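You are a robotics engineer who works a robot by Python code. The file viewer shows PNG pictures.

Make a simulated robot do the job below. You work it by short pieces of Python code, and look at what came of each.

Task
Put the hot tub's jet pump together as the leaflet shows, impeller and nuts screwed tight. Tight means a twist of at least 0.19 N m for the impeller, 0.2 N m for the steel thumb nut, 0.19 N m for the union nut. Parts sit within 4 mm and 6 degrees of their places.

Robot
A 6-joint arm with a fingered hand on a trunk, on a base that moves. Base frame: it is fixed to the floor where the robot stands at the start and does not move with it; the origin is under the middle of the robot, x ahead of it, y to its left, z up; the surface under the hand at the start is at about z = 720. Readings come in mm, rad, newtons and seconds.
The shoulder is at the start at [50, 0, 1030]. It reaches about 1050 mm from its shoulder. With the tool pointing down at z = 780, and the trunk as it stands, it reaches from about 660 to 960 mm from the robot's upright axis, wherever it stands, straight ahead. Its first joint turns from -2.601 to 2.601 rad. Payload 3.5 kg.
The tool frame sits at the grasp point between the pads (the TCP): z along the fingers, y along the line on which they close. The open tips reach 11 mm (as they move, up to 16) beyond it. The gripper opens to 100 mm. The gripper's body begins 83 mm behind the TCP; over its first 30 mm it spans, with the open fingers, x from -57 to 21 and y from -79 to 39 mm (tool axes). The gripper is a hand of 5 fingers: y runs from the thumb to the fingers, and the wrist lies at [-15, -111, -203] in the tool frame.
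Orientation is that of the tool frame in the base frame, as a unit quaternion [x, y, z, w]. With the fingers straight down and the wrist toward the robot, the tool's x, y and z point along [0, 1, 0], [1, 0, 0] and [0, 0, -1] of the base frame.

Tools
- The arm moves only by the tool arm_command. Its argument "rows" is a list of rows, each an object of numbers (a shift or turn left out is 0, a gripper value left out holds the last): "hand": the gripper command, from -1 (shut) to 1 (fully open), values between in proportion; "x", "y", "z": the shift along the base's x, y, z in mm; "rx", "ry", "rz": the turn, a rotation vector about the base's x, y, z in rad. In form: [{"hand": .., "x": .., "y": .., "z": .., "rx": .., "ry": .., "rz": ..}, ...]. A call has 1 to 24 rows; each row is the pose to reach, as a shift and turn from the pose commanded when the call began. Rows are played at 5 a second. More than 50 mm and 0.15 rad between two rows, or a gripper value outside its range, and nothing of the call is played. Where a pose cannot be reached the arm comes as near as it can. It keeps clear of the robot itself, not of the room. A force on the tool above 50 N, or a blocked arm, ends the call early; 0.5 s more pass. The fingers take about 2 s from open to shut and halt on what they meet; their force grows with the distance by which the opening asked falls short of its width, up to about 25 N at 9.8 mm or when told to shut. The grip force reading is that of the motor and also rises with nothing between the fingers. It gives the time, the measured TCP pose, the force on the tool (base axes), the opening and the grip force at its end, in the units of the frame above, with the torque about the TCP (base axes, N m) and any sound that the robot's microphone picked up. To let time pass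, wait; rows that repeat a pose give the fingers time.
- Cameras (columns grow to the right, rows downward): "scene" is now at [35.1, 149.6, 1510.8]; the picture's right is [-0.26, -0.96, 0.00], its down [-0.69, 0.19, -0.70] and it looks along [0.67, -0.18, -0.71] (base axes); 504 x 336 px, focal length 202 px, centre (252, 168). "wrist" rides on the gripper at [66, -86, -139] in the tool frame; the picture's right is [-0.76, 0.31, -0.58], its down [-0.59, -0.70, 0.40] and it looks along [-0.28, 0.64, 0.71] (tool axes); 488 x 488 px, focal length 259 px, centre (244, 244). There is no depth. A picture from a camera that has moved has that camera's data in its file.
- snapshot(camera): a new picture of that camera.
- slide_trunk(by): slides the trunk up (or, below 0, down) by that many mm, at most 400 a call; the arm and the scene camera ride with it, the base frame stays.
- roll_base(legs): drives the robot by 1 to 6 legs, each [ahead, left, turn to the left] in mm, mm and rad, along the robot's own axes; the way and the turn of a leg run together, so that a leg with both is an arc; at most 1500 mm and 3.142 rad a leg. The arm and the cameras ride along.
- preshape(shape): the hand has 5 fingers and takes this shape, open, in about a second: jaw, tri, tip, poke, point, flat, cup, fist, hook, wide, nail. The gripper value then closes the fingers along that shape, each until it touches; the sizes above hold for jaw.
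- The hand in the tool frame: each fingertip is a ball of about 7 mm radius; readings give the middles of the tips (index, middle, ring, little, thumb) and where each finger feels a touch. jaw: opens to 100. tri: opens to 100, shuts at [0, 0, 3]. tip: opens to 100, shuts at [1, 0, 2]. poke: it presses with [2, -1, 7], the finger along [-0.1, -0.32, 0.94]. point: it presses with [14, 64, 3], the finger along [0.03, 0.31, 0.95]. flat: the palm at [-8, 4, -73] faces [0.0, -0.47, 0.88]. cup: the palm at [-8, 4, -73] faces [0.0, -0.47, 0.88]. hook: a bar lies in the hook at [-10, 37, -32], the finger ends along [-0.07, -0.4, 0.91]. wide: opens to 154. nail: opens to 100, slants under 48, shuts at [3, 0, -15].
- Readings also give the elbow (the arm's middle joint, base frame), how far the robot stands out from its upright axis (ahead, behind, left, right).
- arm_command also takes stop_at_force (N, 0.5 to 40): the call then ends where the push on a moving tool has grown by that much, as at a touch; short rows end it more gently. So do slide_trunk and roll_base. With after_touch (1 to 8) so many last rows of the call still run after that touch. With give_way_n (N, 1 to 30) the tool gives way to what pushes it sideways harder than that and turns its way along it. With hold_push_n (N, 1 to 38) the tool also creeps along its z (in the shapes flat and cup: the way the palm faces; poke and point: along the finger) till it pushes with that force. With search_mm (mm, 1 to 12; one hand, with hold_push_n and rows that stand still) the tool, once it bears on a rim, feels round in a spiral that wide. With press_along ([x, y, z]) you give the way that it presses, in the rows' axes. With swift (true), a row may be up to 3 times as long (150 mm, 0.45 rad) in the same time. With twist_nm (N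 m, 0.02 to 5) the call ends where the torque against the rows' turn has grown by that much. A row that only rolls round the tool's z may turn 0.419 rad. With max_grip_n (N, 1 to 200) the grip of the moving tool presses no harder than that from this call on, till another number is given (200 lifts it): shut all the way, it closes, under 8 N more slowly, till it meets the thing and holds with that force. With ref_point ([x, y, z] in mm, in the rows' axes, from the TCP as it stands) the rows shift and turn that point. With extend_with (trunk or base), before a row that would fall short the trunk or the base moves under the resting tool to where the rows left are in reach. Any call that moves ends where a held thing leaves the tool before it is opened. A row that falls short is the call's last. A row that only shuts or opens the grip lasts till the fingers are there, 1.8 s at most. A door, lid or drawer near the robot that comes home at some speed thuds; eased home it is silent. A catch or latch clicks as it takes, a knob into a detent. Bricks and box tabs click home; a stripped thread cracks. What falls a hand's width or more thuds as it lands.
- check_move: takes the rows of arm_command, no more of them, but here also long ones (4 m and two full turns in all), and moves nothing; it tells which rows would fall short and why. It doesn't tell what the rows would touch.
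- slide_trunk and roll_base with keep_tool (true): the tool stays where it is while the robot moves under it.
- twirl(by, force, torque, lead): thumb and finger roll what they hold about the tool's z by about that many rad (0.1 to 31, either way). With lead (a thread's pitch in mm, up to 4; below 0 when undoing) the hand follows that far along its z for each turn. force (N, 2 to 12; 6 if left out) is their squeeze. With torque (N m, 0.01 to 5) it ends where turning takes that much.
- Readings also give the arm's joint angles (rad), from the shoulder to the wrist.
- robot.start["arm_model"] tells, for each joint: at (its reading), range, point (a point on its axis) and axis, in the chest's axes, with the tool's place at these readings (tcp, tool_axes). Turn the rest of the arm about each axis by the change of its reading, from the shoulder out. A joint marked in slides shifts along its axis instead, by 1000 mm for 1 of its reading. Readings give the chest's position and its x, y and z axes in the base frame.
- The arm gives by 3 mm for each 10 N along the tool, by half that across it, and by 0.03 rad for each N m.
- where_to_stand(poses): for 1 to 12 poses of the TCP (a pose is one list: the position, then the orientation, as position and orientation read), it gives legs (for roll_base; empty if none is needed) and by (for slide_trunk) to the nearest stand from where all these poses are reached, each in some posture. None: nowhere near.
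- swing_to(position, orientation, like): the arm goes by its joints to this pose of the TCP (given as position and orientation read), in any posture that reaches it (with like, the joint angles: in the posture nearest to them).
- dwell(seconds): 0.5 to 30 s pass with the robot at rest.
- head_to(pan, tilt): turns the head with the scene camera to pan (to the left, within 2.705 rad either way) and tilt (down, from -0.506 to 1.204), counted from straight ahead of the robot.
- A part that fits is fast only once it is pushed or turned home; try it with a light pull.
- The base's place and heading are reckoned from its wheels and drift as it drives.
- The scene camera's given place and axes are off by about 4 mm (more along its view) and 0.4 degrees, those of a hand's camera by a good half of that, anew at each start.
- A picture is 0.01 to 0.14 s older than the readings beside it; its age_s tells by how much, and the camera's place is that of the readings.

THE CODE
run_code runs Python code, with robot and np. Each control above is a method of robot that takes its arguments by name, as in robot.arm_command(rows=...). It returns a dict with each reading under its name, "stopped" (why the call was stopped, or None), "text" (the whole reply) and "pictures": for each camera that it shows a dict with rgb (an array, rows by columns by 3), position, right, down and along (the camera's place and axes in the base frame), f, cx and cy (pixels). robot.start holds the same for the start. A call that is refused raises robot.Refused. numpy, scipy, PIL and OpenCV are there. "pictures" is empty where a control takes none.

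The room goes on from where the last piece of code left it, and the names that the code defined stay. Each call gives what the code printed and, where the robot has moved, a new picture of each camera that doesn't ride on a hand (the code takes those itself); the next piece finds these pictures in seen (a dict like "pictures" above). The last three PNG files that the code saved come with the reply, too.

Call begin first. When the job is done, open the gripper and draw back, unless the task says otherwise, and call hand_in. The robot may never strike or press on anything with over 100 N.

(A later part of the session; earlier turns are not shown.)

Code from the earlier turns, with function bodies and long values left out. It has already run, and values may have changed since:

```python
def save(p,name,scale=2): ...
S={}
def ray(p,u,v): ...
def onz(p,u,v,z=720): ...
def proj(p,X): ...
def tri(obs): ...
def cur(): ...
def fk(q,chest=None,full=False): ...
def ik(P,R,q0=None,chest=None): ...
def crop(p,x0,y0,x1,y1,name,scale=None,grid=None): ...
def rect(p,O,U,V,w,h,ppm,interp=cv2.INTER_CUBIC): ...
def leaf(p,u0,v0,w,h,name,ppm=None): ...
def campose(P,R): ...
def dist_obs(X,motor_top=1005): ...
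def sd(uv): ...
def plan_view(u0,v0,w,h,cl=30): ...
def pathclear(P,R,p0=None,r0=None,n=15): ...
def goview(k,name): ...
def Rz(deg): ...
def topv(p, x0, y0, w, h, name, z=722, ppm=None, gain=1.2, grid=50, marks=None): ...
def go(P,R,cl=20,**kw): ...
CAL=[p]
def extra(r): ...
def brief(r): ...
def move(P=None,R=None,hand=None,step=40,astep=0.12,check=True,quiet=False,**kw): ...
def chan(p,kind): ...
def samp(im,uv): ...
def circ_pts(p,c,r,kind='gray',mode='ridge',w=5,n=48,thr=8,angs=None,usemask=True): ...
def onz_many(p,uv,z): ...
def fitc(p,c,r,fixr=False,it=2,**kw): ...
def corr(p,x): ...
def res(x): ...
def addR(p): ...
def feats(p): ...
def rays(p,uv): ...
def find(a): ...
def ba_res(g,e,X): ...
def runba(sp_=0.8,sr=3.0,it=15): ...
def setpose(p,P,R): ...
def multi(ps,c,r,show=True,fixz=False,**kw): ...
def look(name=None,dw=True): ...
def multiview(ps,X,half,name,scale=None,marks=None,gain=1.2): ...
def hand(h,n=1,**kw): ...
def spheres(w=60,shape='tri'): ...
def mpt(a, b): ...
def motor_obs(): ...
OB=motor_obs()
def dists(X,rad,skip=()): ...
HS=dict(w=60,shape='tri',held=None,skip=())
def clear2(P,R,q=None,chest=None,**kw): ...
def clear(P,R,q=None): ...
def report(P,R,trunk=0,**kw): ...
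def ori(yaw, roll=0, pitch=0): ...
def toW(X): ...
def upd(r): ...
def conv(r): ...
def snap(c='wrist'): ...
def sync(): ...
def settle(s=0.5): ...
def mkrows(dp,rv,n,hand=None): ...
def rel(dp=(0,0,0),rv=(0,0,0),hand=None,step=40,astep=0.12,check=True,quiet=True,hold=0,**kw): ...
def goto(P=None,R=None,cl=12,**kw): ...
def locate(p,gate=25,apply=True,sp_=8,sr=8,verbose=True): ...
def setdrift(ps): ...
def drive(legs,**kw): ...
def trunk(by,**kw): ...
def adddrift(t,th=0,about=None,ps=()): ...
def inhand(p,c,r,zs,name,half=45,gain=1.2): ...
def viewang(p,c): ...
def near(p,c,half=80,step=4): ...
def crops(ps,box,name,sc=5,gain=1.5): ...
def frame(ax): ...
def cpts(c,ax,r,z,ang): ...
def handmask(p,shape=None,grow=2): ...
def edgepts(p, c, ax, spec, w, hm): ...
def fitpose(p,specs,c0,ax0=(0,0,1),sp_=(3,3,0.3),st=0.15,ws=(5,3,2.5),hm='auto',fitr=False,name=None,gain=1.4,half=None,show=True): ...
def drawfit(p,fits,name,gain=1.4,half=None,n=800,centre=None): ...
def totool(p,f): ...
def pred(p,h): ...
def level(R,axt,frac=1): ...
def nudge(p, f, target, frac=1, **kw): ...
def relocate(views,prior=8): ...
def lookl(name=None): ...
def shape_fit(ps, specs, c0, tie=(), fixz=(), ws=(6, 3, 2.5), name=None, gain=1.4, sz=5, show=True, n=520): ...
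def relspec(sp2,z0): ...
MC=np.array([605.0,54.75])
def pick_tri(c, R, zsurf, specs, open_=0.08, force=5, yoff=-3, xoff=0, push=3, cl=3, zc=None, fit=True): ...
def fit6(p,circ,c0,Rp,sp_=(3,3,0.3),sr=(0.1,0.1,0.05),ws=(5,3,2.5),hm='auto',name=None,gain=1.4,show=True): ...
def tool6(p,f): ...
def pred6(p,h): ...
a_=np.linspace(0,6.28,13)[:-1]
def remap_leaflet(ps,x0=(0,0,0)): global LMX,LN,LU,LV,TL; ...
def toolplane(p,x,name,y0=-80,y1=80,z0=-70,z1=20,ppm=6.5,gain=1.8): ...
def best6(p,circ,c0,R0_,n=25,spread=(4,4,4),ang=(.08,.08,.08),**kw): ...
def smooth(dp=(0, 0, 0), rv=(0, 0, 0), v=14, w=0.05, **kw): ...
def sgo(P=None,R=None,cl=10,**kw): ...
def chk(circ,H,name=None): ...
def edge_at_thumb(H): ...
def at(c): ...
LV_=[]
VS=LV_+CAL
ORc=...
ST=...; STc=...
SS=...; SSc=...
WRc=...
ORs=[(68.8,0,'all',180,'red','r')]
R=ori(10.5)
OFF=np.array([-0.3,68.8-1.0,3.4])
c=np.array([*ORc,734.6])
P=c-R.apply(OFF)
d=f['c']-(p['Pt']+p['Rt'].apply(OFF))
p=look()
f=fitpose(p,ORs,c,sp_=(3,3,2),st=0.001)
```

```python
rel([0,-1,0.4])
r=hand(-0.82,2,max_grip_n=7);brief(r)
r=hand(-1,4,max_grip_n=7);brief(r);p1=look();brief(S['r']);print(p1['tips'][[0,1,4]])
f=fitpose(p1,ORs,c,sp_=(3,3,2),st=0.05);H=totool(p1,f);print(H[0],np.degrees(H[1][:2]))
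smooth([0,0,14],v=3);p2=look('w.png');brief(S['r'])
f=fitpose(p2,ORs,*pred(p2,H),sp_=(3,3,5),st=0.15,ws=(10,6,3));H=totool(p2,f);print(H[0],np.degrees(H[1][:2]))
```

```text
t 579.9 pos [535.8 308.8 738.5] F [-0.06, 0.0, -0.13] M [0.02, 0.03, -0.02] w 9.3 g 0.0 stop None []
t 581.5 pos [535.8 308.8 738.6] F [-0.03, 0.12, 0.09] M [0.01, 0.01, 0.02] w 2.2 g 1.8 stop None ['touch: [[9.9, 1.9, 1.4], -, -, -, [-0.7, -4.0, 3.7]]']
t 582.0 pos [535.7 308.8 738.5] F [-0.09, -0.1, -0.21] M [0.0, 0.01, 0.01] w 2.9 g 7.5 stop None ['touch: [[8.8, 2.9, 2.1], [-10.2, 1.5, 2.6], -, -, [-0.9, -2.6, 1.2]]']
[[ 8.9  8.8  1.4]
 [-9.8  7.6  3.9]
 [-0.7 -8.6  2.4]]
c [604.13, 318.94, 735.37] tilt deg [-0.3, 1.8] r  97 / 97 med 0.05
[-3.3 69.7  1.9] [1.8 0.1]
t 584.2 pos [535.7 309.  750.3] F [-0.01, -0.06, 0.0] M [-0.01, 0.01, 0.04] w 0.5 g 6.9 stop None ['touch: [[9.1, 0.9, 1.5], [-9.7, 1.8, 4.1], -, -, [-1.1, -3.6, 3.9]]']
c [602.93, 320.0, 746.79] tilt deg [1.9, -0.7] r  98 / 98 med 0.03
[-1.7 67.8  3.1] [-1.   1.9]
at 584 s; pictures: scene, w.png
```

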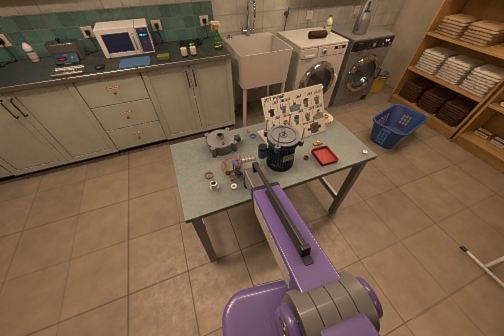

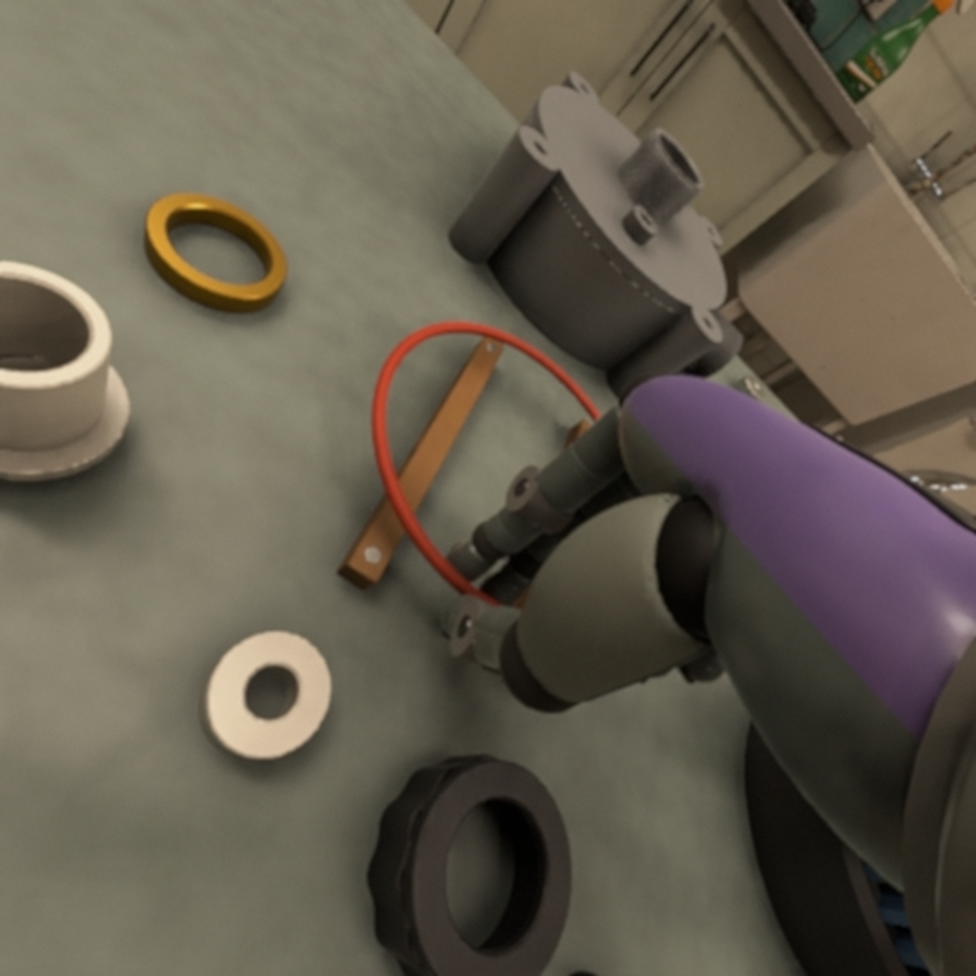

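```python
def chk5(specs,H,name=None,loc=False,ws=(10,6,3),sp_=(3,3,4),st=0.15):
    p=lookl() if loc else look();f=fitpose(p,specs,*pred(p,H),sp_=sp_,st=st,ws=ws,name=name);H2=totool(p,f);r=S['r']
    print('  in hand',H2[0].round(2).tolist(),np.degrees(H2[1][:2]).round(1),r['mean force'],r['gripper_width'],r['grip_force'],extra(r));return p,f,H2
settle(5);p,f,H=chk5(ORs,H)
HS.update(w=10,held=np.array([[H[0][0]+69*np.cos(a),H[0][1]+69*np.sin(a),H[0][2],4] for a in a_]),skip=('table',))
sgo(S['cp']+[0,0,120],v=16,cl=5);p,f,H=chk5(ORs,H)
```

```text
c [602.1, 321.22, 747.36] tilt deg [2.1, 0.5] r  99 / 99 med 0.02
  in hand [-0.33, 67.22, 2.52] [0.1 2.3] [0.09, 0.17, -0.16] 0.8 6.9 ['touch: [[8.8, 1.3, 2.0], [-10.0, 2.4, 3.1], -, -, [-1.1, -4.1, 3.2]]']
c [603.55, 320.74, 866.6] tilt deg [1.5, 0.1] r  100 / 100 med 0.13
  in hand [-0.24, 67.65, 3.28] [-0.1  1.6] [0.06, -0.07, 0.27] 0.5 6.7 ['touch: [[9.4, 0.8, 2.0], [-9.8, 1.8, 3.7], -, -, [-2.0, -4.2, 2.3]]']
at 593 s; pictures: scene
```

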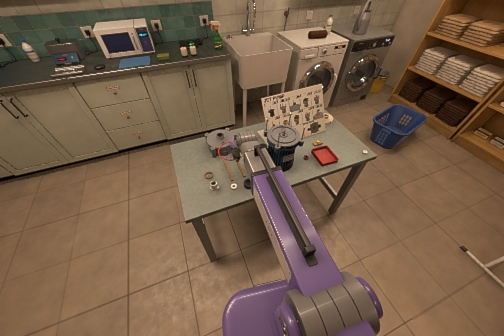

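```python
Rt=level(ori(2.5),H[1])
def at(c): return np.array(c,float)-Rt.apply(H[0])
report(at([*MC,936]),Rt,held=None,skip=('plate',))
sgo(at([620,300,1030]),Rt,v=18);sgo(at([*MC,1025]),Rt,v=18);p,f,H=chk5(ORs,H,loc=True)
Rt=level(ori(2.5),H[1]);sgo(at([*MC,948]),Rt,v=10,cl=3);p,f,H=chk5(ORs,H,loc=True);save(p,'w.png');print(p['Pt']-p['P'])
RIM=[(63.1,16.8,'all',180,'gray','r'),(19.1,15.8,'all',180,'gray','r')]
fm=fitpose(p,RIM,[*MC,912.7],sp_=(2,2,1),st=0.001,ws=(3,2.5))
```

```text
[537.3  52.  937.4] q [0.32, 1.63, 0.0, 0.1, 0.26, -1.01, -0.43] err 0.0 [('stud2', 16), ('shaft', 17), ('flange', 25), ('body', 27)]
c [603.54, 56.15, 1025.35] tilt deg [1.0, 0.6] r  98 / 98 med 0.15
  in hand [-0.02, 66.49, 2.32] [0.2 2.6] [0.34, 0.16, -0.01] 0.7 7.2 ['touch: [[8.8, 1.0, 2.4], [-9.2, 2.0, 3.5], -, -, [-1.0, -3.4, 2.8]]']
c [606.27, 54.75, 947.01] tilt deg [-0.0, 0.6] r  95 / 96 med 0.11
  in hand [-0.35, 66.71, 2.8] [0.6 2.6] [0.04, -0.02, 0.12] 0.7 7.7 ['touch: [[8.7, 1.2, 1.4], [-9.1, 1.7, 3.4], -, -, [-0.5, -4.1, 3.2]]']
[0.6 0.5 0.5]
c [604.88, 54.55, 913.24] tilt deg [-0.0, 0.0] r  110 / 132 med 0.31
at 604 s; pictures: scene, w.png
```

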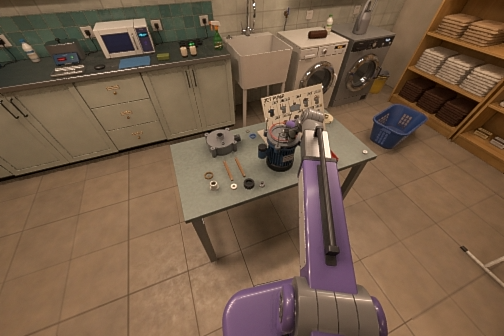

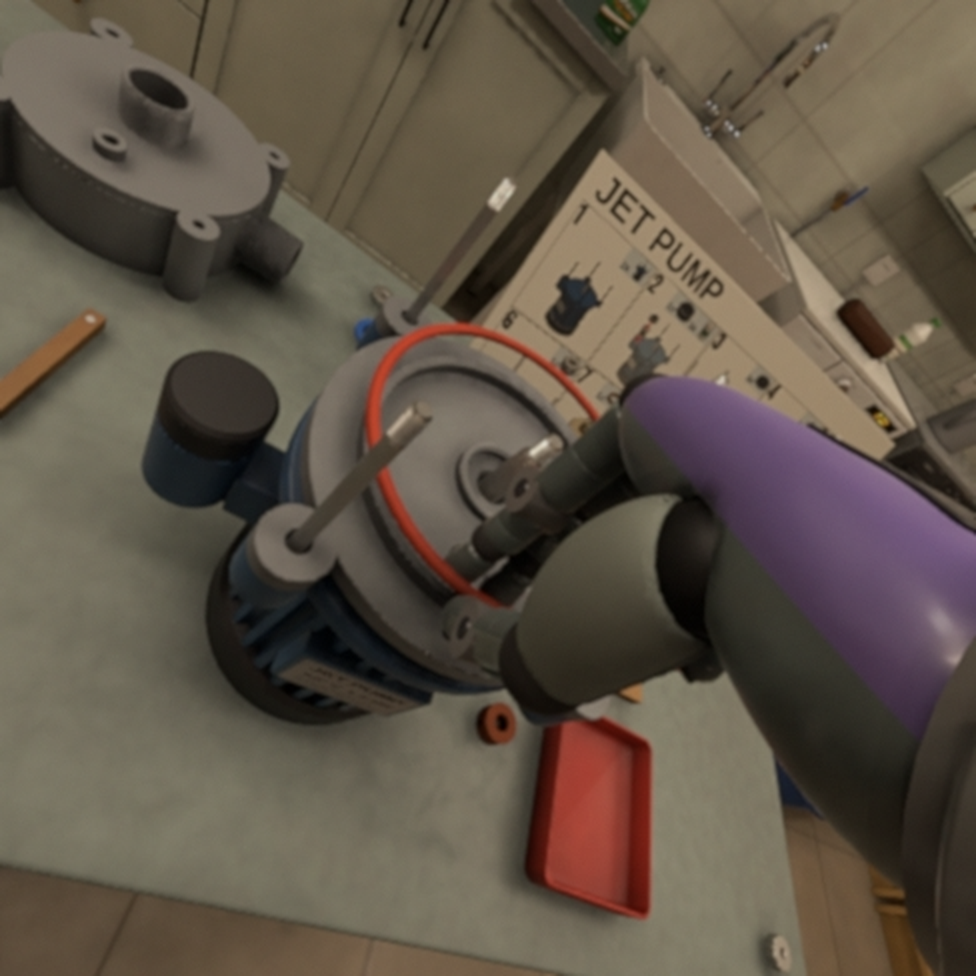

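```python
nudge(p,f,[*MC,945])
yv=S['cR'].apply([0,1,0]);xv=S['cR'].apply([1,0,0])
rel([0,0,0],xv*np.radians(3.8))
p,f,H=chk5(ORs,H,loc=True);print(np.degrees(f['ax'][:2]))
rel([*(MC-f['c'][:2])*0.7,0])
r=rel([0,0,-10],step=0.7,stop_at_force=2,quiet=False)
p,f,H=chk5(ORs,H,loc=True);save(p,'w.png')
```

```text
nudge [-1.3  0.  -2. ] [0.6 0.  0. ]
c [603.97, 54.56, 941.34] tilt deg [4.1, 0.8] r  93 / 94 med 0.12
  in hand [-1.15, 65.99, 2.06] [1.4 2.7] [0.25, 0.08, 0.27] 0.4 6.7 ['touch: [[10.2, 1.9, 2.1], [-9.0, 0.5, 3.2], -, -, [-1.5, -3.8, 2.1]]']
[4.1 0.8]
t 608.2 pos [536.8  53.  942.7] F [-1.1, -0.4, 0.9] M [-0.01, -0.02, 0.0] w 1.2 g 7.2 stop stopped in row 7: the force on the tool changed by as much as was asked; the commanded pose now lies on the row's line, as far along as the tool got ['touch: [[9.4, 1.5, 1.5], [-9.8, 3.3, 4.6], -, -, [-1.0, -3.9, 2.4]]', "stopped in row 7: the force on the tool changed by as much as was asked; the commanded pose now lies on the row's line, as far along as the tool got"]
c [604.4, 53.53, 938.76] tilt deg [4.2, -0.0] r  93 / 94 med 0.12
  in hand [-2.51, 66.2, 2.0] [0.6 2.8] [0.23, -0.01, 0.74] 1.2 7.2 ['touch: [[9.3, 1.9, 1.8], [-9.7, 2.6, 5.2], -, -, [-1.3, -4.1, 3.5]]']
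at 609 s; pictures: scene, w.png
```

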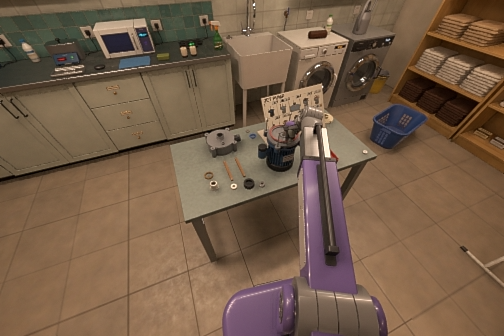

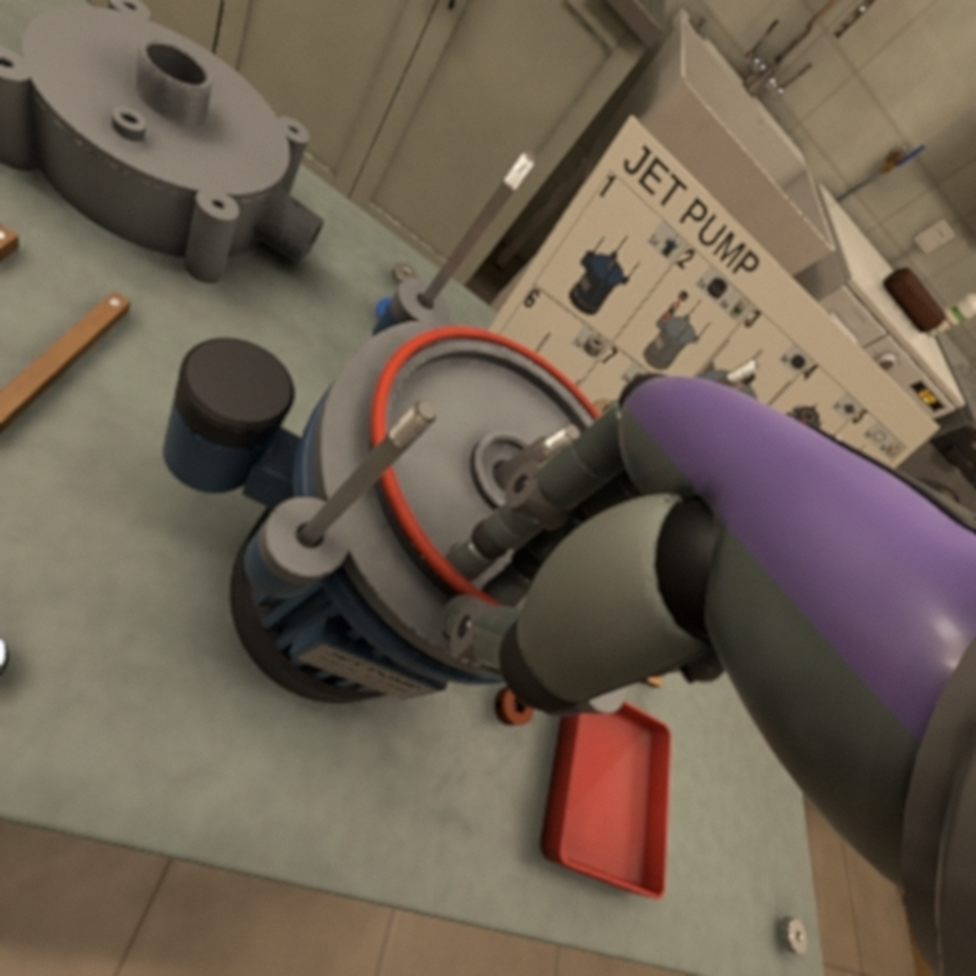

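```python
rel([0.8,1.1,0.6],S['cR'].apply([1,0,0])*np.radians(3.3))
p,f,H=chk5(ORs,H,loc=True)
d=MC-f['c'][:2];print(d)
if np.linalg.norm(d)>0.7: rel([*d*0.8,0]);p,f,H=chk5(ORs,H,loc=True)
r=hand(-0.65,2);brief(r);settle();HS.update(held=None,w=18)
rel([0,0,40],step=10);p=lookl('w.png')
f=fitpose(p,ORs,[*MC,925],sp_=(3,3,5),st=0.1,ws=(10,6,3),name='a.png')
```

```text
c [605.26, 54.59, 936.59] tilt deg [6.4, 0.5] r  93 / 95 med 0.13
  in hand [-2.24, 66.48, 0.93] [1.1 1.8] [0.11, 0.52, 0.0] 0.9 6.9 ['touch: [[8.8, 1.8, 1.9], [-10.2, 1.4, 3.7], -, -, [-1.1, -3.9, 3.2]]']
[-0.3  0.2]
t 611.5 pos [538.8  55.2 942.5] F [0.02, -0.08, -0.14] M [0.01, 0.0, 0.0] w 17.5 g 0.1 stop None []
c [604.79, 55.17, 927.84] tilt deg [-0.7, 0.4] r  102 / 105 med 0.01
at 614 s; pictures: scene, w.png, a.png
```

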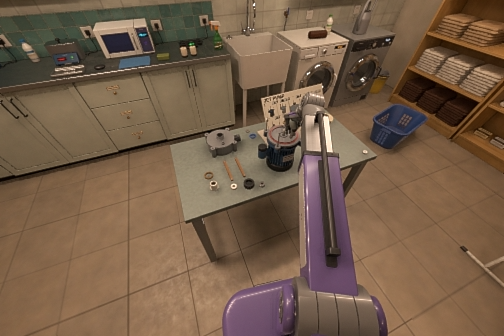

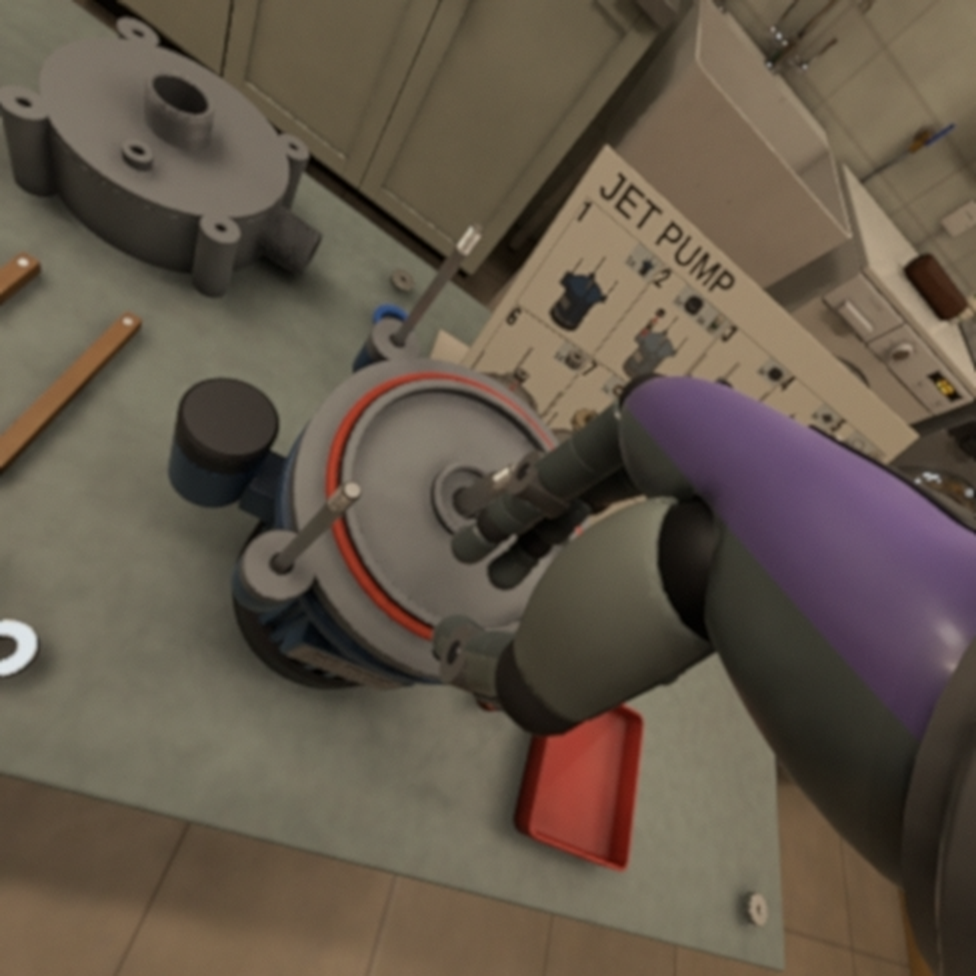

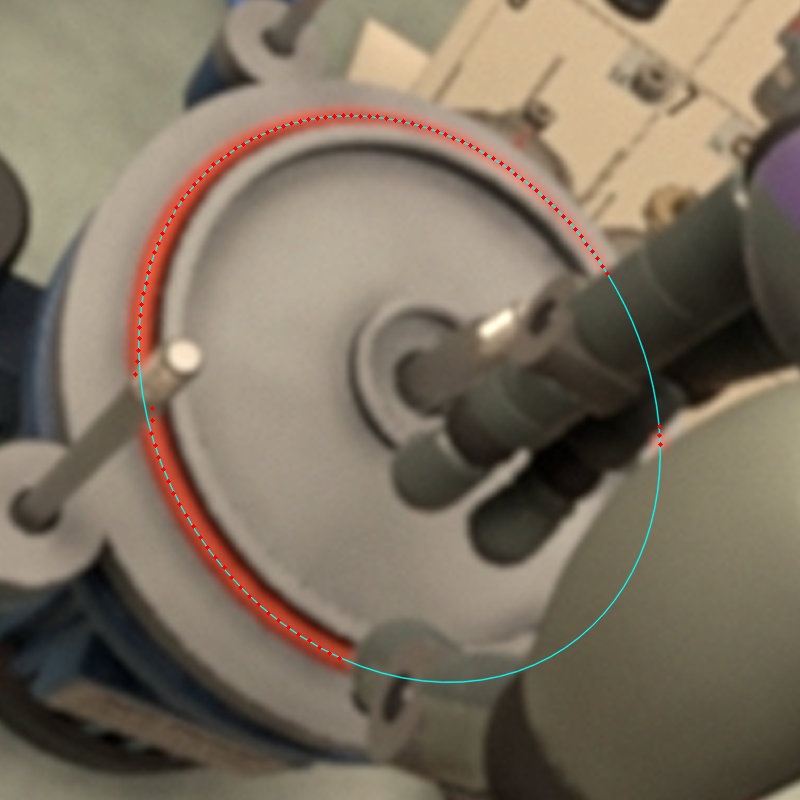

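```python
HS.update(skip=())
rel([0,0,60],step=20);goto([680,-20,1050],ori(10.5));pa=lookl('w.png')
goto([640,70,1060],ori(-50));pb=lookl()
for q_ in(pa,pb): fitpose(q_,[(71.2,0,'all',180,'red',-1)],[*MC,925],sp_=(3,3,5),st=0.1,ws=(5,3))
shape_fit([p,pa,pb],[(71.2,925,'all',180,'red',-1),(63.1,929.5,'all',180,'gray','r')],MC,ws=(3,2),name='a.png');
```

```text
c [605.47, 54.31, 926.15] tilt deg [0.2, -1.2] r  105 / 105 med 0.01
c [605.23, 54.55, 926.65] tilt deg [0.2, 1.2] r  138 / 138 med 0.01
xy [605.15, 54.84] [(71.2, 927.1), (63.6, 929.4)] med 0.14 666
at 621 s; pictures: scene, w.png, a.png
```

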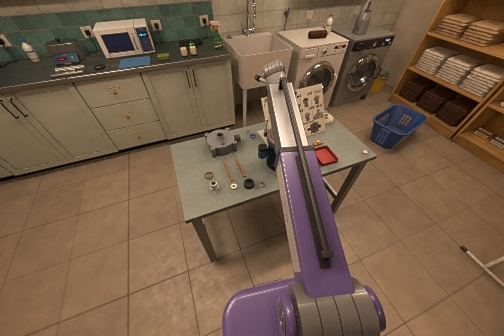

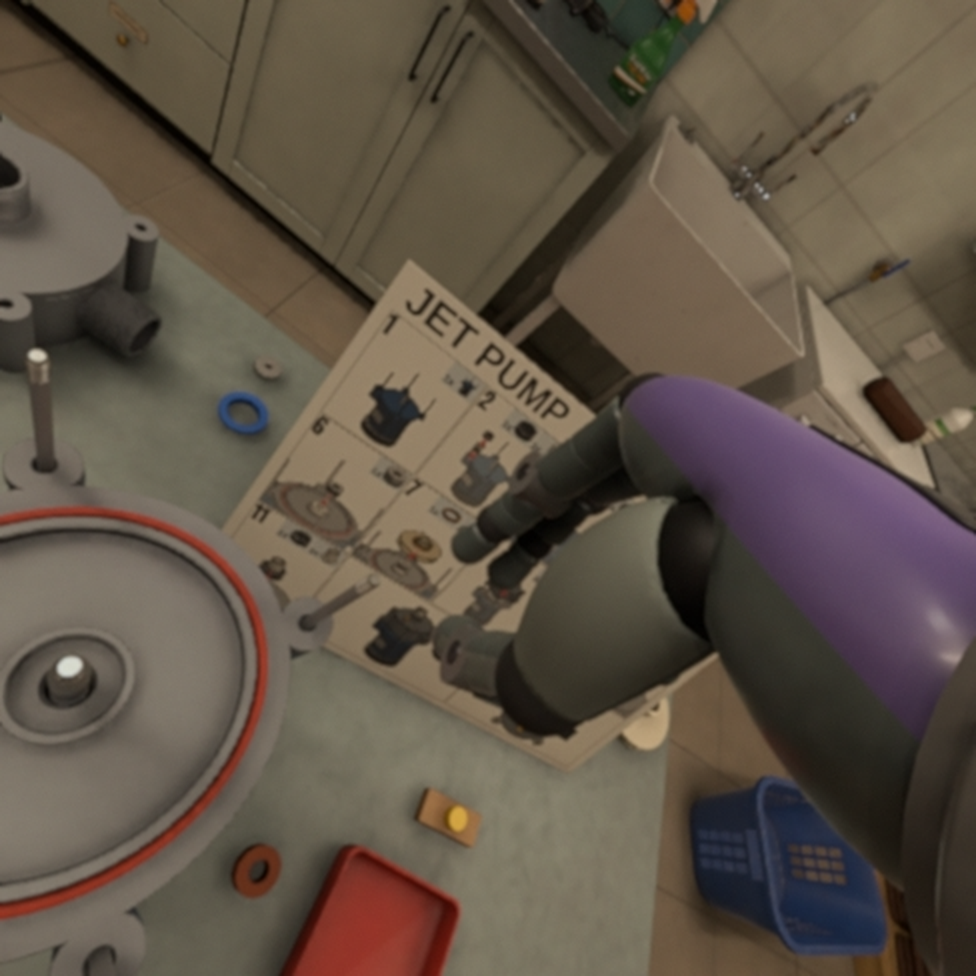

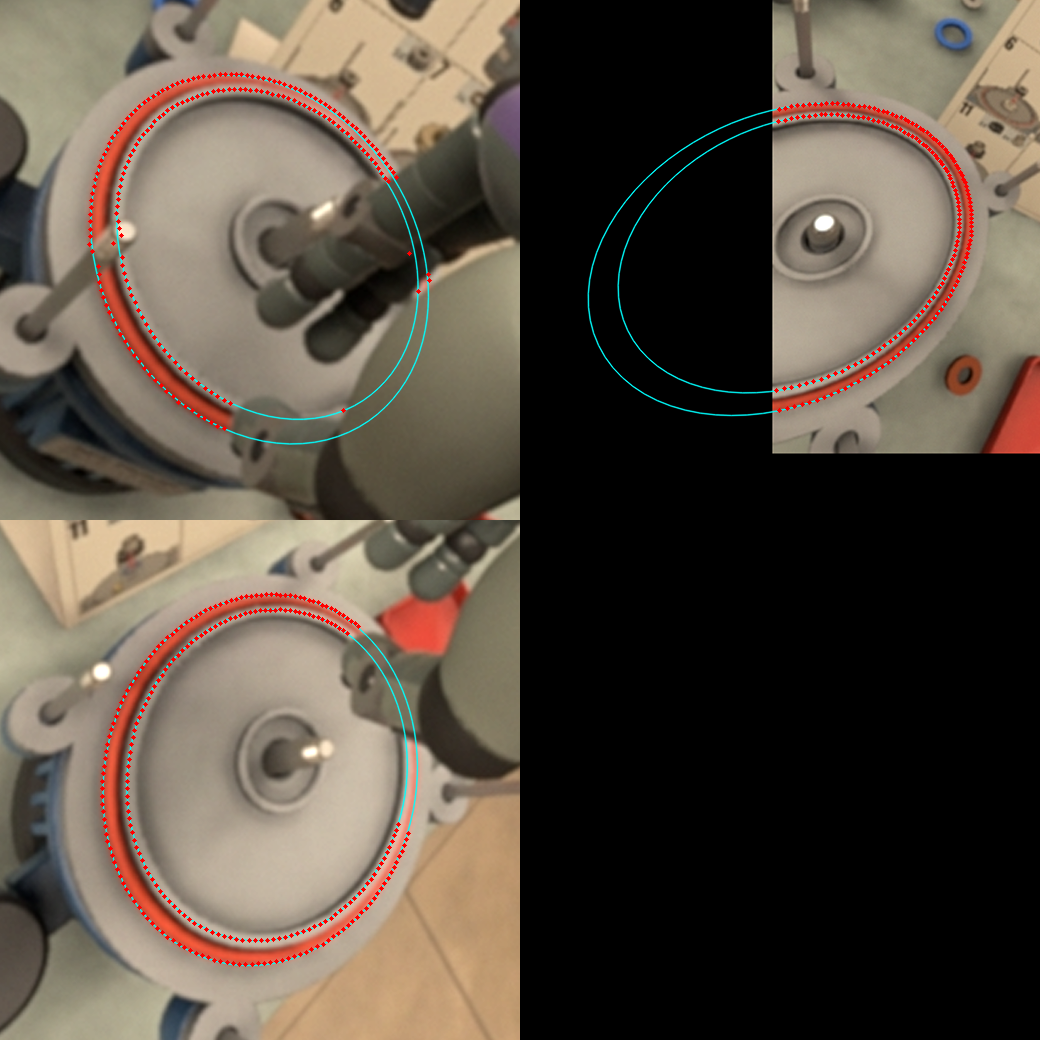

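```python
def pick(c,R,specs,w_open,force=6,lift_off=1.5,yoff=-2.5,xoff=0,hover=20,cl=3,name='a.png'):
    c=np.array(c,float);off=np.array([xoff,yoff,0.]);h=w_open/50-1
    P=c-R.apply(off);P[2]=c[2]+12.2+hover
    hand(h,2,max_grip_n=200);settle();HS['w']=w_open
    goto(P+[0,0,50],R,cl=cl);goto(P,R,cl=cl);p=look()
    f=fitpose(p,specs,c,sp_=(3,3,0.3),st=0.001);d=f['c']-(p['Pt']+p['Rt'].apply(off));assert np.linalg.norm(d[:2])<6,d
    r=rel([d[0],d[1],-hover+5],step=5,stop_at_force=3)
    r=rel([0,0,-9],step=0.8,stop_at_force=2.5);print('touch z',r['position'][2])
    rel([0,0,lift_off]);settle()
    p0=look(dw=False);f=fitpose(p0,specs,c,sp_=(3,3,0.3),st=0.001);print('before',totool(p0,f)[0])
    r=hand(-1,4,max_grip_n=force);p1=look();brief(S['r'])
    f=fitpose(p1,specs,f['c'],sp_=(3,3,0.05),st=0.02,ws=(7,4,2.5));H=totool(p1,f)
    smooth([0,0,14],v=4)
    return chk5(specs,H,name=name,ws=(5,3),sp_=(1,1,0.7))
STs=relspec(ST,720.5);SSs=relspec(SS,720.5)
HS.update(held=None,skip=('table','seat'))
goto([560,300,1000],ori(10.5))
p,f,H=pick([*STc,720.5],ori(10.5),STs,48,lift_off=2.0)
```

```text
c [475.65, 338.51, 720.52] tilt deg [-0.0, 0.0] r  107 / 107 med 0.13
t 633.2 pos [479.4 339.7 732.6] F [0.0, -0.1, 0.2] M [0.04, 0.01, 0.02] w 45.6 g 0.0 stop stopped in row 10: the force on the tool changed by as much as was asked; the commanded pose now lies on the row's line, as far along as the tool got ["stopped in row 10: the force on the tool changed by as much as was asked; the commanded pose now lies on the row's line, as far along as the tool got"]
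touch z 732.6
c [476.68, 339.11, 720.58] tilt deg [-0.0, 0.0] r  109 / 109 med 0.25
before [-0.2 -2.9 14.3]
t 637.0 pos [479.8 339.4 734.6] F [0.09, 0.2, 0.18] M [0.04, -0.04, -0.04] w 25.5 g 6.0 stop None ['touch: [[7.3, 13.8, 2.2], [-8.4, 14.2, 4.1], -, -, [-0.4, -15.3, 2.1]]']
c [479.6, 339.22, 720.58] tilt deg [0.3, 0.4] r  94 / 100 med 0.18
c [479.44, 338.58, 734.31] tilt deg [0.7, 0.1] r  96 / 100 med 0.15
  in hand [-0.49, -0.15, 14.2] [0.1 1. ] [-0.07, 0.01, -0.3] 25.5 6.1 ['touch: [[8.2, 14.0, 3.4], [-8.2, 14.5, 3.7], -, -, [-0.6, -16.2, 3.2]]']
at 639 s; pictures: scene, a.png
```

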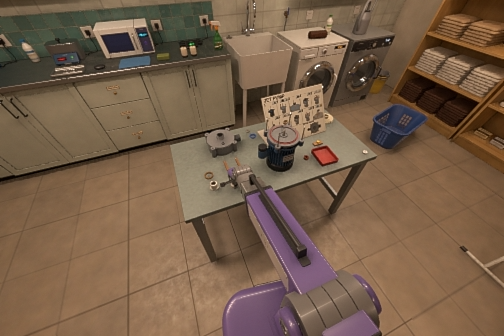

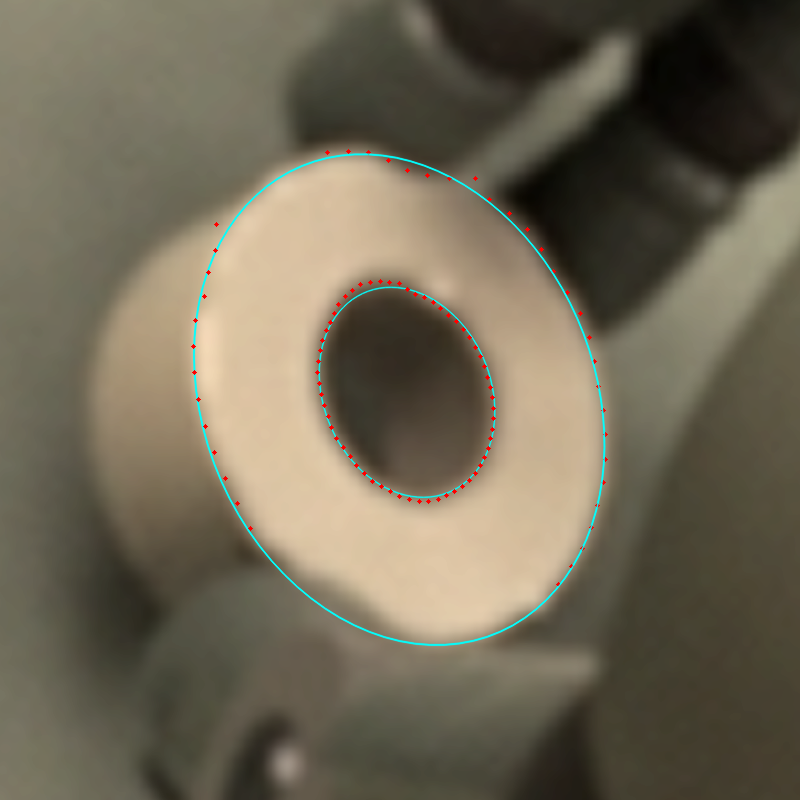

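```python
def hover_over(specs,H,target,yaw,via=(),zsafe=1030,cl=5,v=20):
    Rt=level(ori(yaw),H[1]);at=lambda c: np.array(c,float)-Rt.apply(H[0])
    cc=S['cp']+S['cR'].apply(H[0])
    sgo(S['cp']+[0,0,70],cl=None,v=v)
    for w_ in via: sgo(at(w_),Rt,v=v,cl=cl)
    sgo(at([*target[:2],zsafe]),Rt,v=v,cl=cl)
    p,f,H=chk5(specs,H,ws=(5,3),sp_=(1,1,1),loc=True)
    Rt=level(ori(yaw),H[1]);sgo(at(target),Rt,v=12,cl=None)
    return chk5(specs,H,ws=(5,3),sp_=(1,1,0.7),loc=True)
OB.pop('seat');HS.update(w=32,held=np.array([[0,0,8,12.]]),skip=('table',))
p,f,H=hover_over(STs,H,[*MC,975],10.5,via=[[520,270,1020]]);save(p,'w.png');print(p['Pt']-p['P'])
fm=fitpose(p,RIM[:1]+[(71.2,13.6,'all',180,'red',-1)],[*MC,912.7],sp_=(2,2,1),st=0.001,ws=(3,2.5))
```

```text
c [604.71, 55.09, 1029.56] tilt deg [-0.8, 2.3] r  95 / 101 med 0.26
  in hand [0.22, -0.54, 14.47] [2.4 0.2] [-0.08, -0.06, -0.17] 28.0 5.0 ['touch: [[7.2, 13.7, 4.1], [-7.2, 12.9, 4.0], -, -, [0.6, -16.4, 2.9]]']
c [605.02, 54.54, 974.46] tilt deg [0.2, -0.5] r  95 / 102 med 0.24
  in hand [0.49, -0.62, 14.4] [1.6 0.2] [0.0, 0.0, -0.33] 28.0 4.8 ['touch: [[7.2, 13.5, 3.1], [-7.0, 13.1, 3.7], -, -, [0.9, -15.8, 3.1]]']
[ 0.1 -1.1  0.3]
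c [605.39, 54.7, 913.24] tilt deg [-0.0, -0.0] r  254 / 262 med 0.17
at 651 s; pictures: scene, w.png
```

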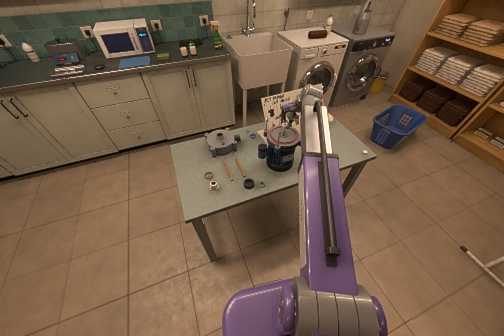

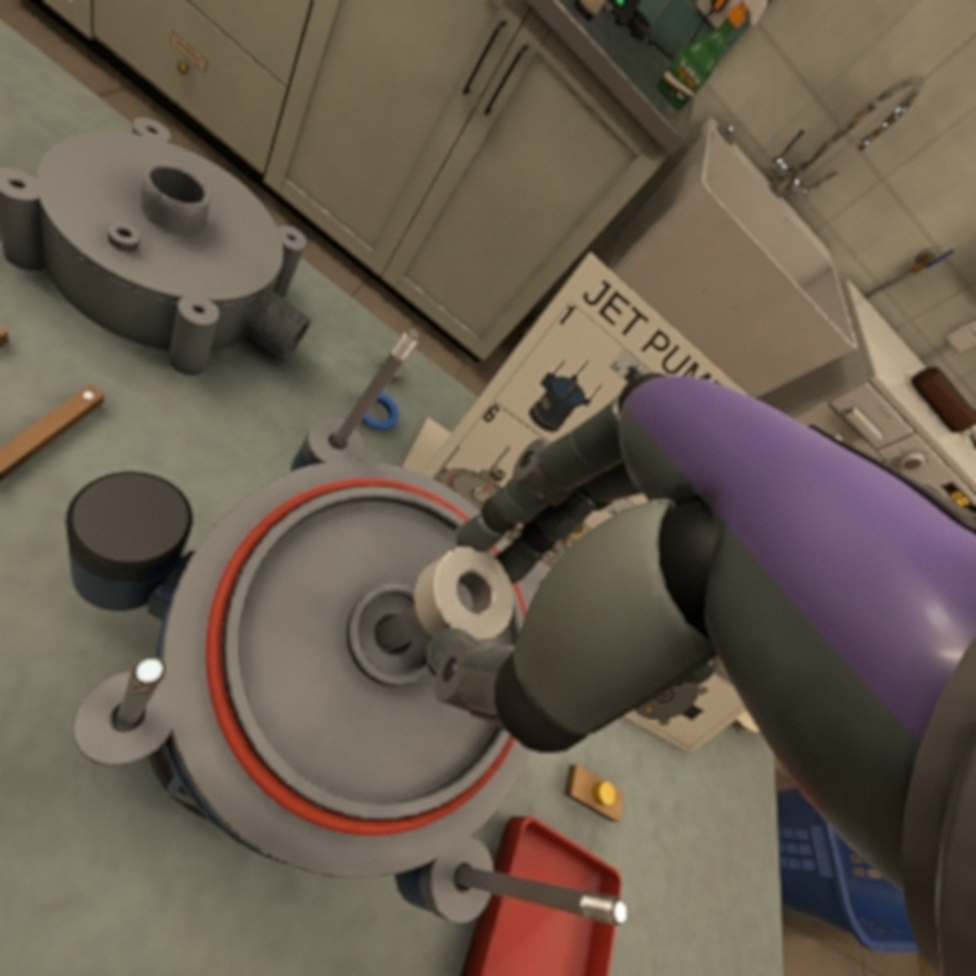

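```python
nudge(p,f,[605.2,54.75,970])
r=rel([0,0,-36],step=2.5,stop_at_force=3,quiet=False)
if not r['stopped']: r=rel([0,0,-14],step=1,stop_at_force=3,quiet=False)
p,f,H=chk5(STs[:2],H,name='a.png',ws=(5,3),sp_=(1,1,0.7),loc=True)
```

```text
nudge [ 0.1  0.3 -4.5] [-0.5 -0.2  0. ]
t 655.1 pos [605.3  53.1 947.3] F [0.1, 0.1, -1.0] M [0.01, 0.01, 0.0] w 28.0 g 4.5 stop None ['touch: [[7.1, 13.3, 2.8], [-6.7, 13.2, 3.9], -, -, [0.6, -16.1, 2.8]]']
t 657.8 pos [605.1  54.  941.7] F [-0.2, -0.4, 1.1] M [-0.03, 0.01, 0.0] w 24.5 g 5.6 stop stopped in row 11: the force on the tool changed by as much as was asked; the commanded pose now lies on the row's line, as far along as the tool got ['touch: [[6.9, 15.3, 4.7], [-7.2, 14.3, 3.9], -, -, [0.3, -16.6, 5.5]]', "stopped in row 11: the force on the tool changed by as much as was asked; the commanded pose now lies on the row's line, as far along as the tool got"]
c [604.86, 54.5, 926.13] tilt deg [0.7, 2.1] r  34 / 43 med 0.21
  in hand [0.18, -0.79, 14.3] [3.5 0.9] [-0.15, 0.06, 1.52] 25.5 5.2 ['touch: [[8.5, 13.8, 3.9], [-8.1, 13.6, 2.9], -, -, [0.8, -17.2, 5.3]]']
at 658 s; pictures: scene, a.png
```

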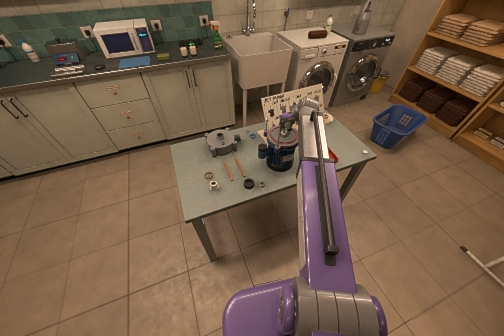

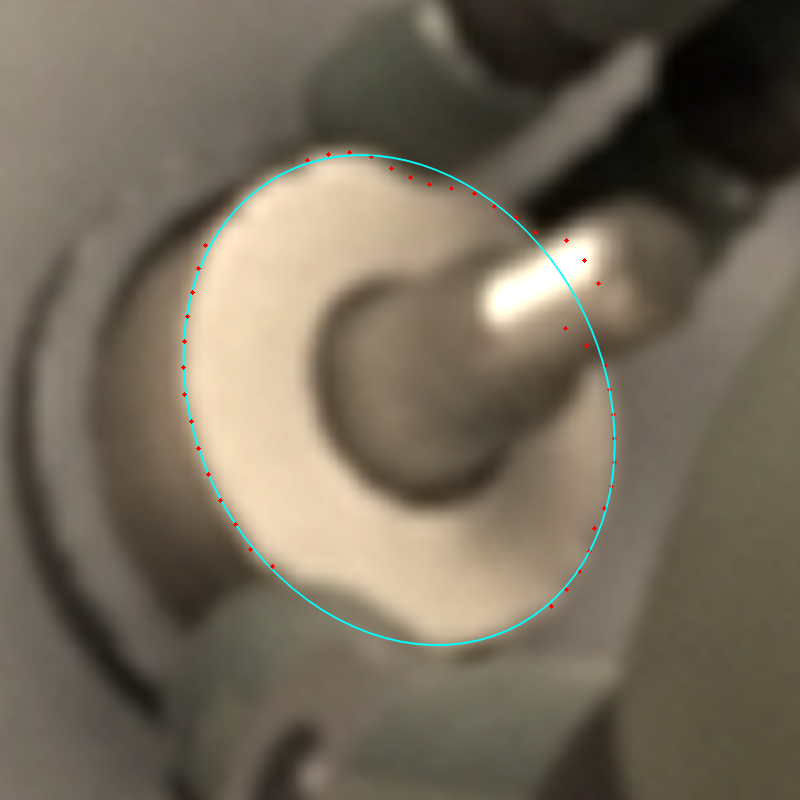

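```python
rel([0,0,0.7]);r=hand(-0.1,2,max_grip_n=200);brief(r);HS.update(w=46,held=None,skip=())
rel([0,0,55],step=15);pa=lookl();fitpose(pa,STs[:2],[*MC,923],sp_=(.5,.5,2),name='b.png')
goto([605,50,1050],ori(10.5),cl=5);pb=lookl();fitpose(pb,STs[:2],[*MC,923],sp_=(.5,.5,2))
HS.update(skip=('table','sseal'))
goto([500,200,1020],ori(0))
report([*SSc,735],ori(0));report([*SSc,735],ori(-15))
```

```text
t 660.5 pos [605.6  53.1 941.3] F [-0.19, 0.23, 0.22] M [0.0, -0.01, -0.01] w 44.5 g 0.1 stop None []
c [605.02, 54.54, 924.45] tilt deg [-1.0, 0.0] r  41 / 44 med 0.1
c [605.11, 54.63, 925.02] tilt deg [-0.6, -0.3] r  49 / 49 med 0.13
[463.3 192.5 735. ] q [0.08, 1.25, 0.0, 0.03, 0.08, -0.61, -0.12] err 0.0 [('union', 20), ('body', 56), ('pocket', 59), ('ear3', 81)]
[463.3 192.5 735. ] q [0.02, 1.25, 0.0, 0.03, -0.25, -0.63, 0.41] err 0.0 [('union', 28), ('pocket', 61), ('body', 63), ('ear3', 86)]
at 666 s; pictures: scene, b.png
```

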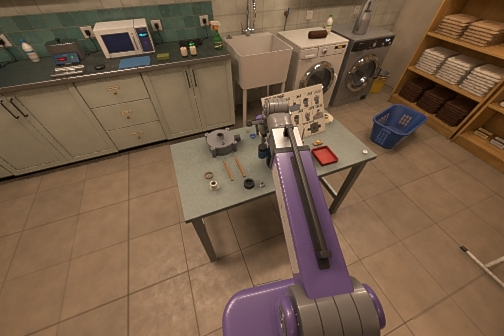

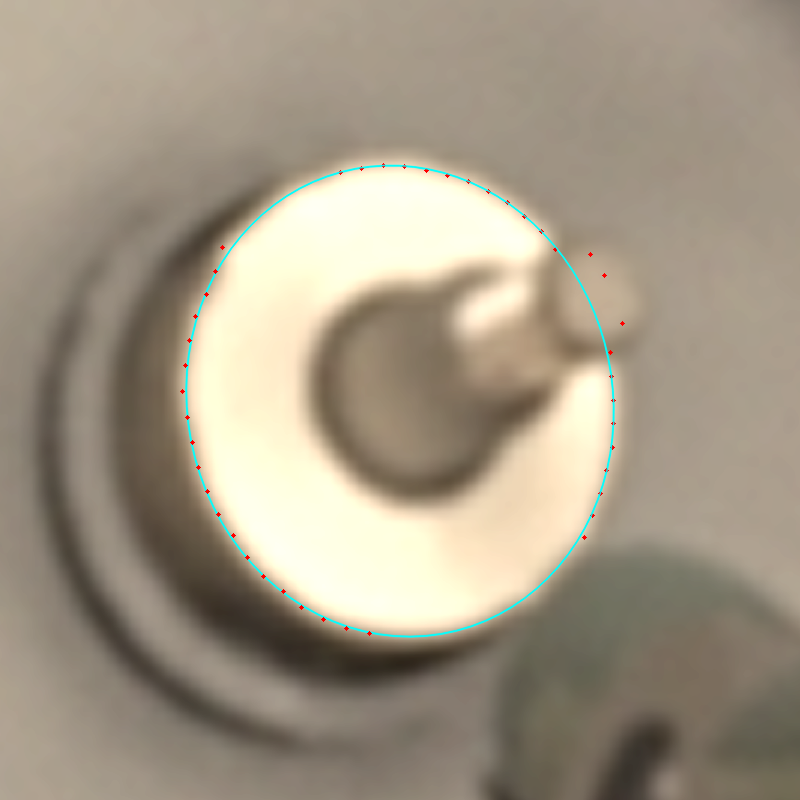

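```python
p,f,H=pick([*SSc,720.5],ori(0),SSs,44,lift_off=2.0,yoff=-0.8)
```

```text
c [463.03, 192.58, 720.42] tilt deg [-0.0, 0.0] r  62 / 111 med 0.71
t 674.9 pos [463.  190.1 732.8] F [-0.2, -0.1, 0.9] M [0.0, 0.01, 0.0] w 44.4 g 0.1 stop stopped in row 9: the force on the tool changed by as much as was asked; the commanded pose now lies on the row's line, as far along as the tool got ["stopped in row 9: the force on the tool changed by as much as was asked; the commanded pose now lies on the row's line, as far along as the tool got"]
touch z 732.8
c [462.03, 193.28, 720.49] tilt deg [-0.0, 0.0] r  72 / 130 med 0.66
before [ 1.1 -1.9 12.8]
t 678.3 pos [464.6 192.2 733.8] F [0.45, 0.24, 0.19] M [0.0, 0.02, 0.02] w 21.2 g 4.6 stop None ['touch: [[5.7, 11.3, 4.3], [-7.3, 12.4, 4.0], -, -, [-0.8, -15.7, 2.6]]']
c [461.38, 192.02, 720.49] tilt deg [0.3, 0.3] r  48 / 99 med 0.88
c [461.02, 189.95, 734.46] tilt deg [0.7, 4.4] r  45 / 93 med 0.83
  in hand [-1.17, -2.77, 13.4] [4.7 0.9] [-0.03, -0.05, -0.12] 20.9 5.6 ['touch: [[5.7, 10.6, 3.8], [-6.8, 11.3, 2.5], -, -, [-0.5, -15.9, 3.1]]']
at 681 s; pictures: scene, a.png
```

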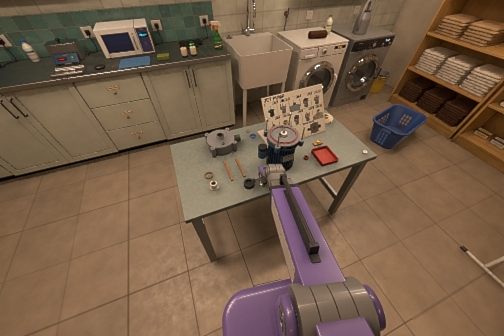

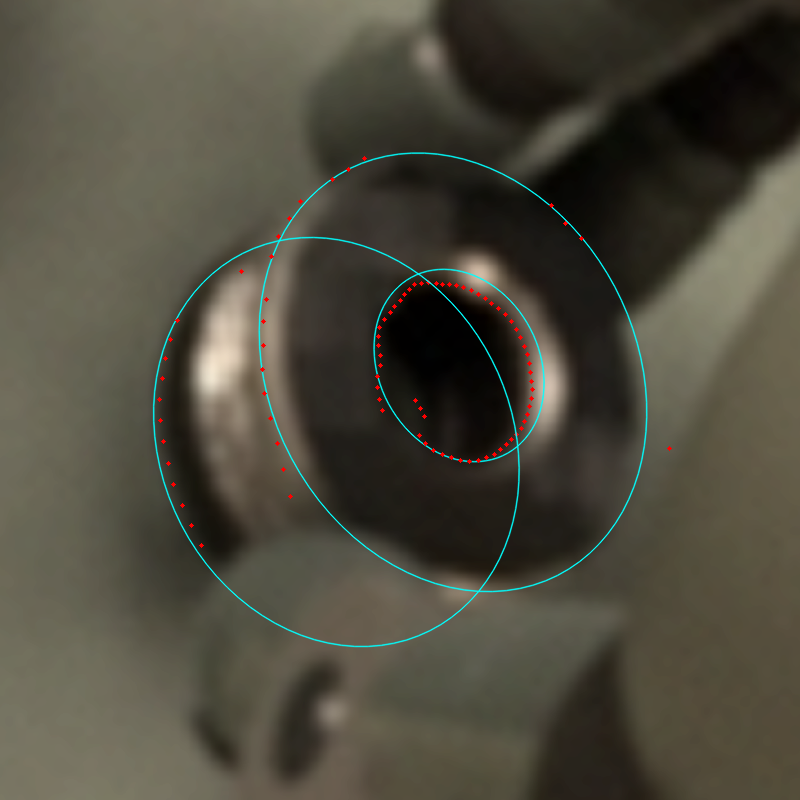

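```python
H=(np.array([-1.2,-1.8,13.3]),np.array([0,0,-1.]))
SSs=[(14.6,0,'near',85,'gray',1),(14.8,4.5,'near',55,'gray',-1),(14.8,15.7,'far',80,'gray',1),(13.8,16.2,'near',60,'gray',1)]
OB.pop('sseal');HS.update(w=30,held=np.array([[0,0,6,12.]]),skip=('table',))
Rt=ori(10.5);at=lambda c: np.array(c,float)-Rt.apply(H[0])
sgo(S['cp']+[0,0,70],cl=None,v=20);sgo(at([490,200,1020]),Rt,v=22,cl=5);sgo(at([*MC,1030]),Rt,v=20,cl=5);sgo(at([*MC,976]),Rt,v=12,cl=None)
p=lookl();f=fitpose(p,SSs,*pred(p,H),sp_=(1,1,0.3),st=0.05,ws=(4,2.5),name='a.png',gain=1.6);print(totool(p,f),extra(S['r']))
fm=fitpose(p,RIM[:1]+[(71.2,13.6,'all',180,'red',-1)],[*MC,912.7],sp_=(2,2,1),st=0.001,ws=(3,2.5))
```

```text
c [605.95, 55.89, 975.88] tilt deg [0.5, 2.4] r  40 / 71 med 0.59
(array([-0.8, -1.3, 13.3]), array([ 0.,  0., -1.])) ['touch: [[5.9, 10.6, 4.2], [-7.7, 11.2, 3.0], -, -, [-1.2, -16.8, 2.3]]']
c [604.62, 54.77, 913.76] tilt deg [-0.0, -0.0] r  246 / 259 med 0.19
at 691 s; pictures: scene, a.png
```

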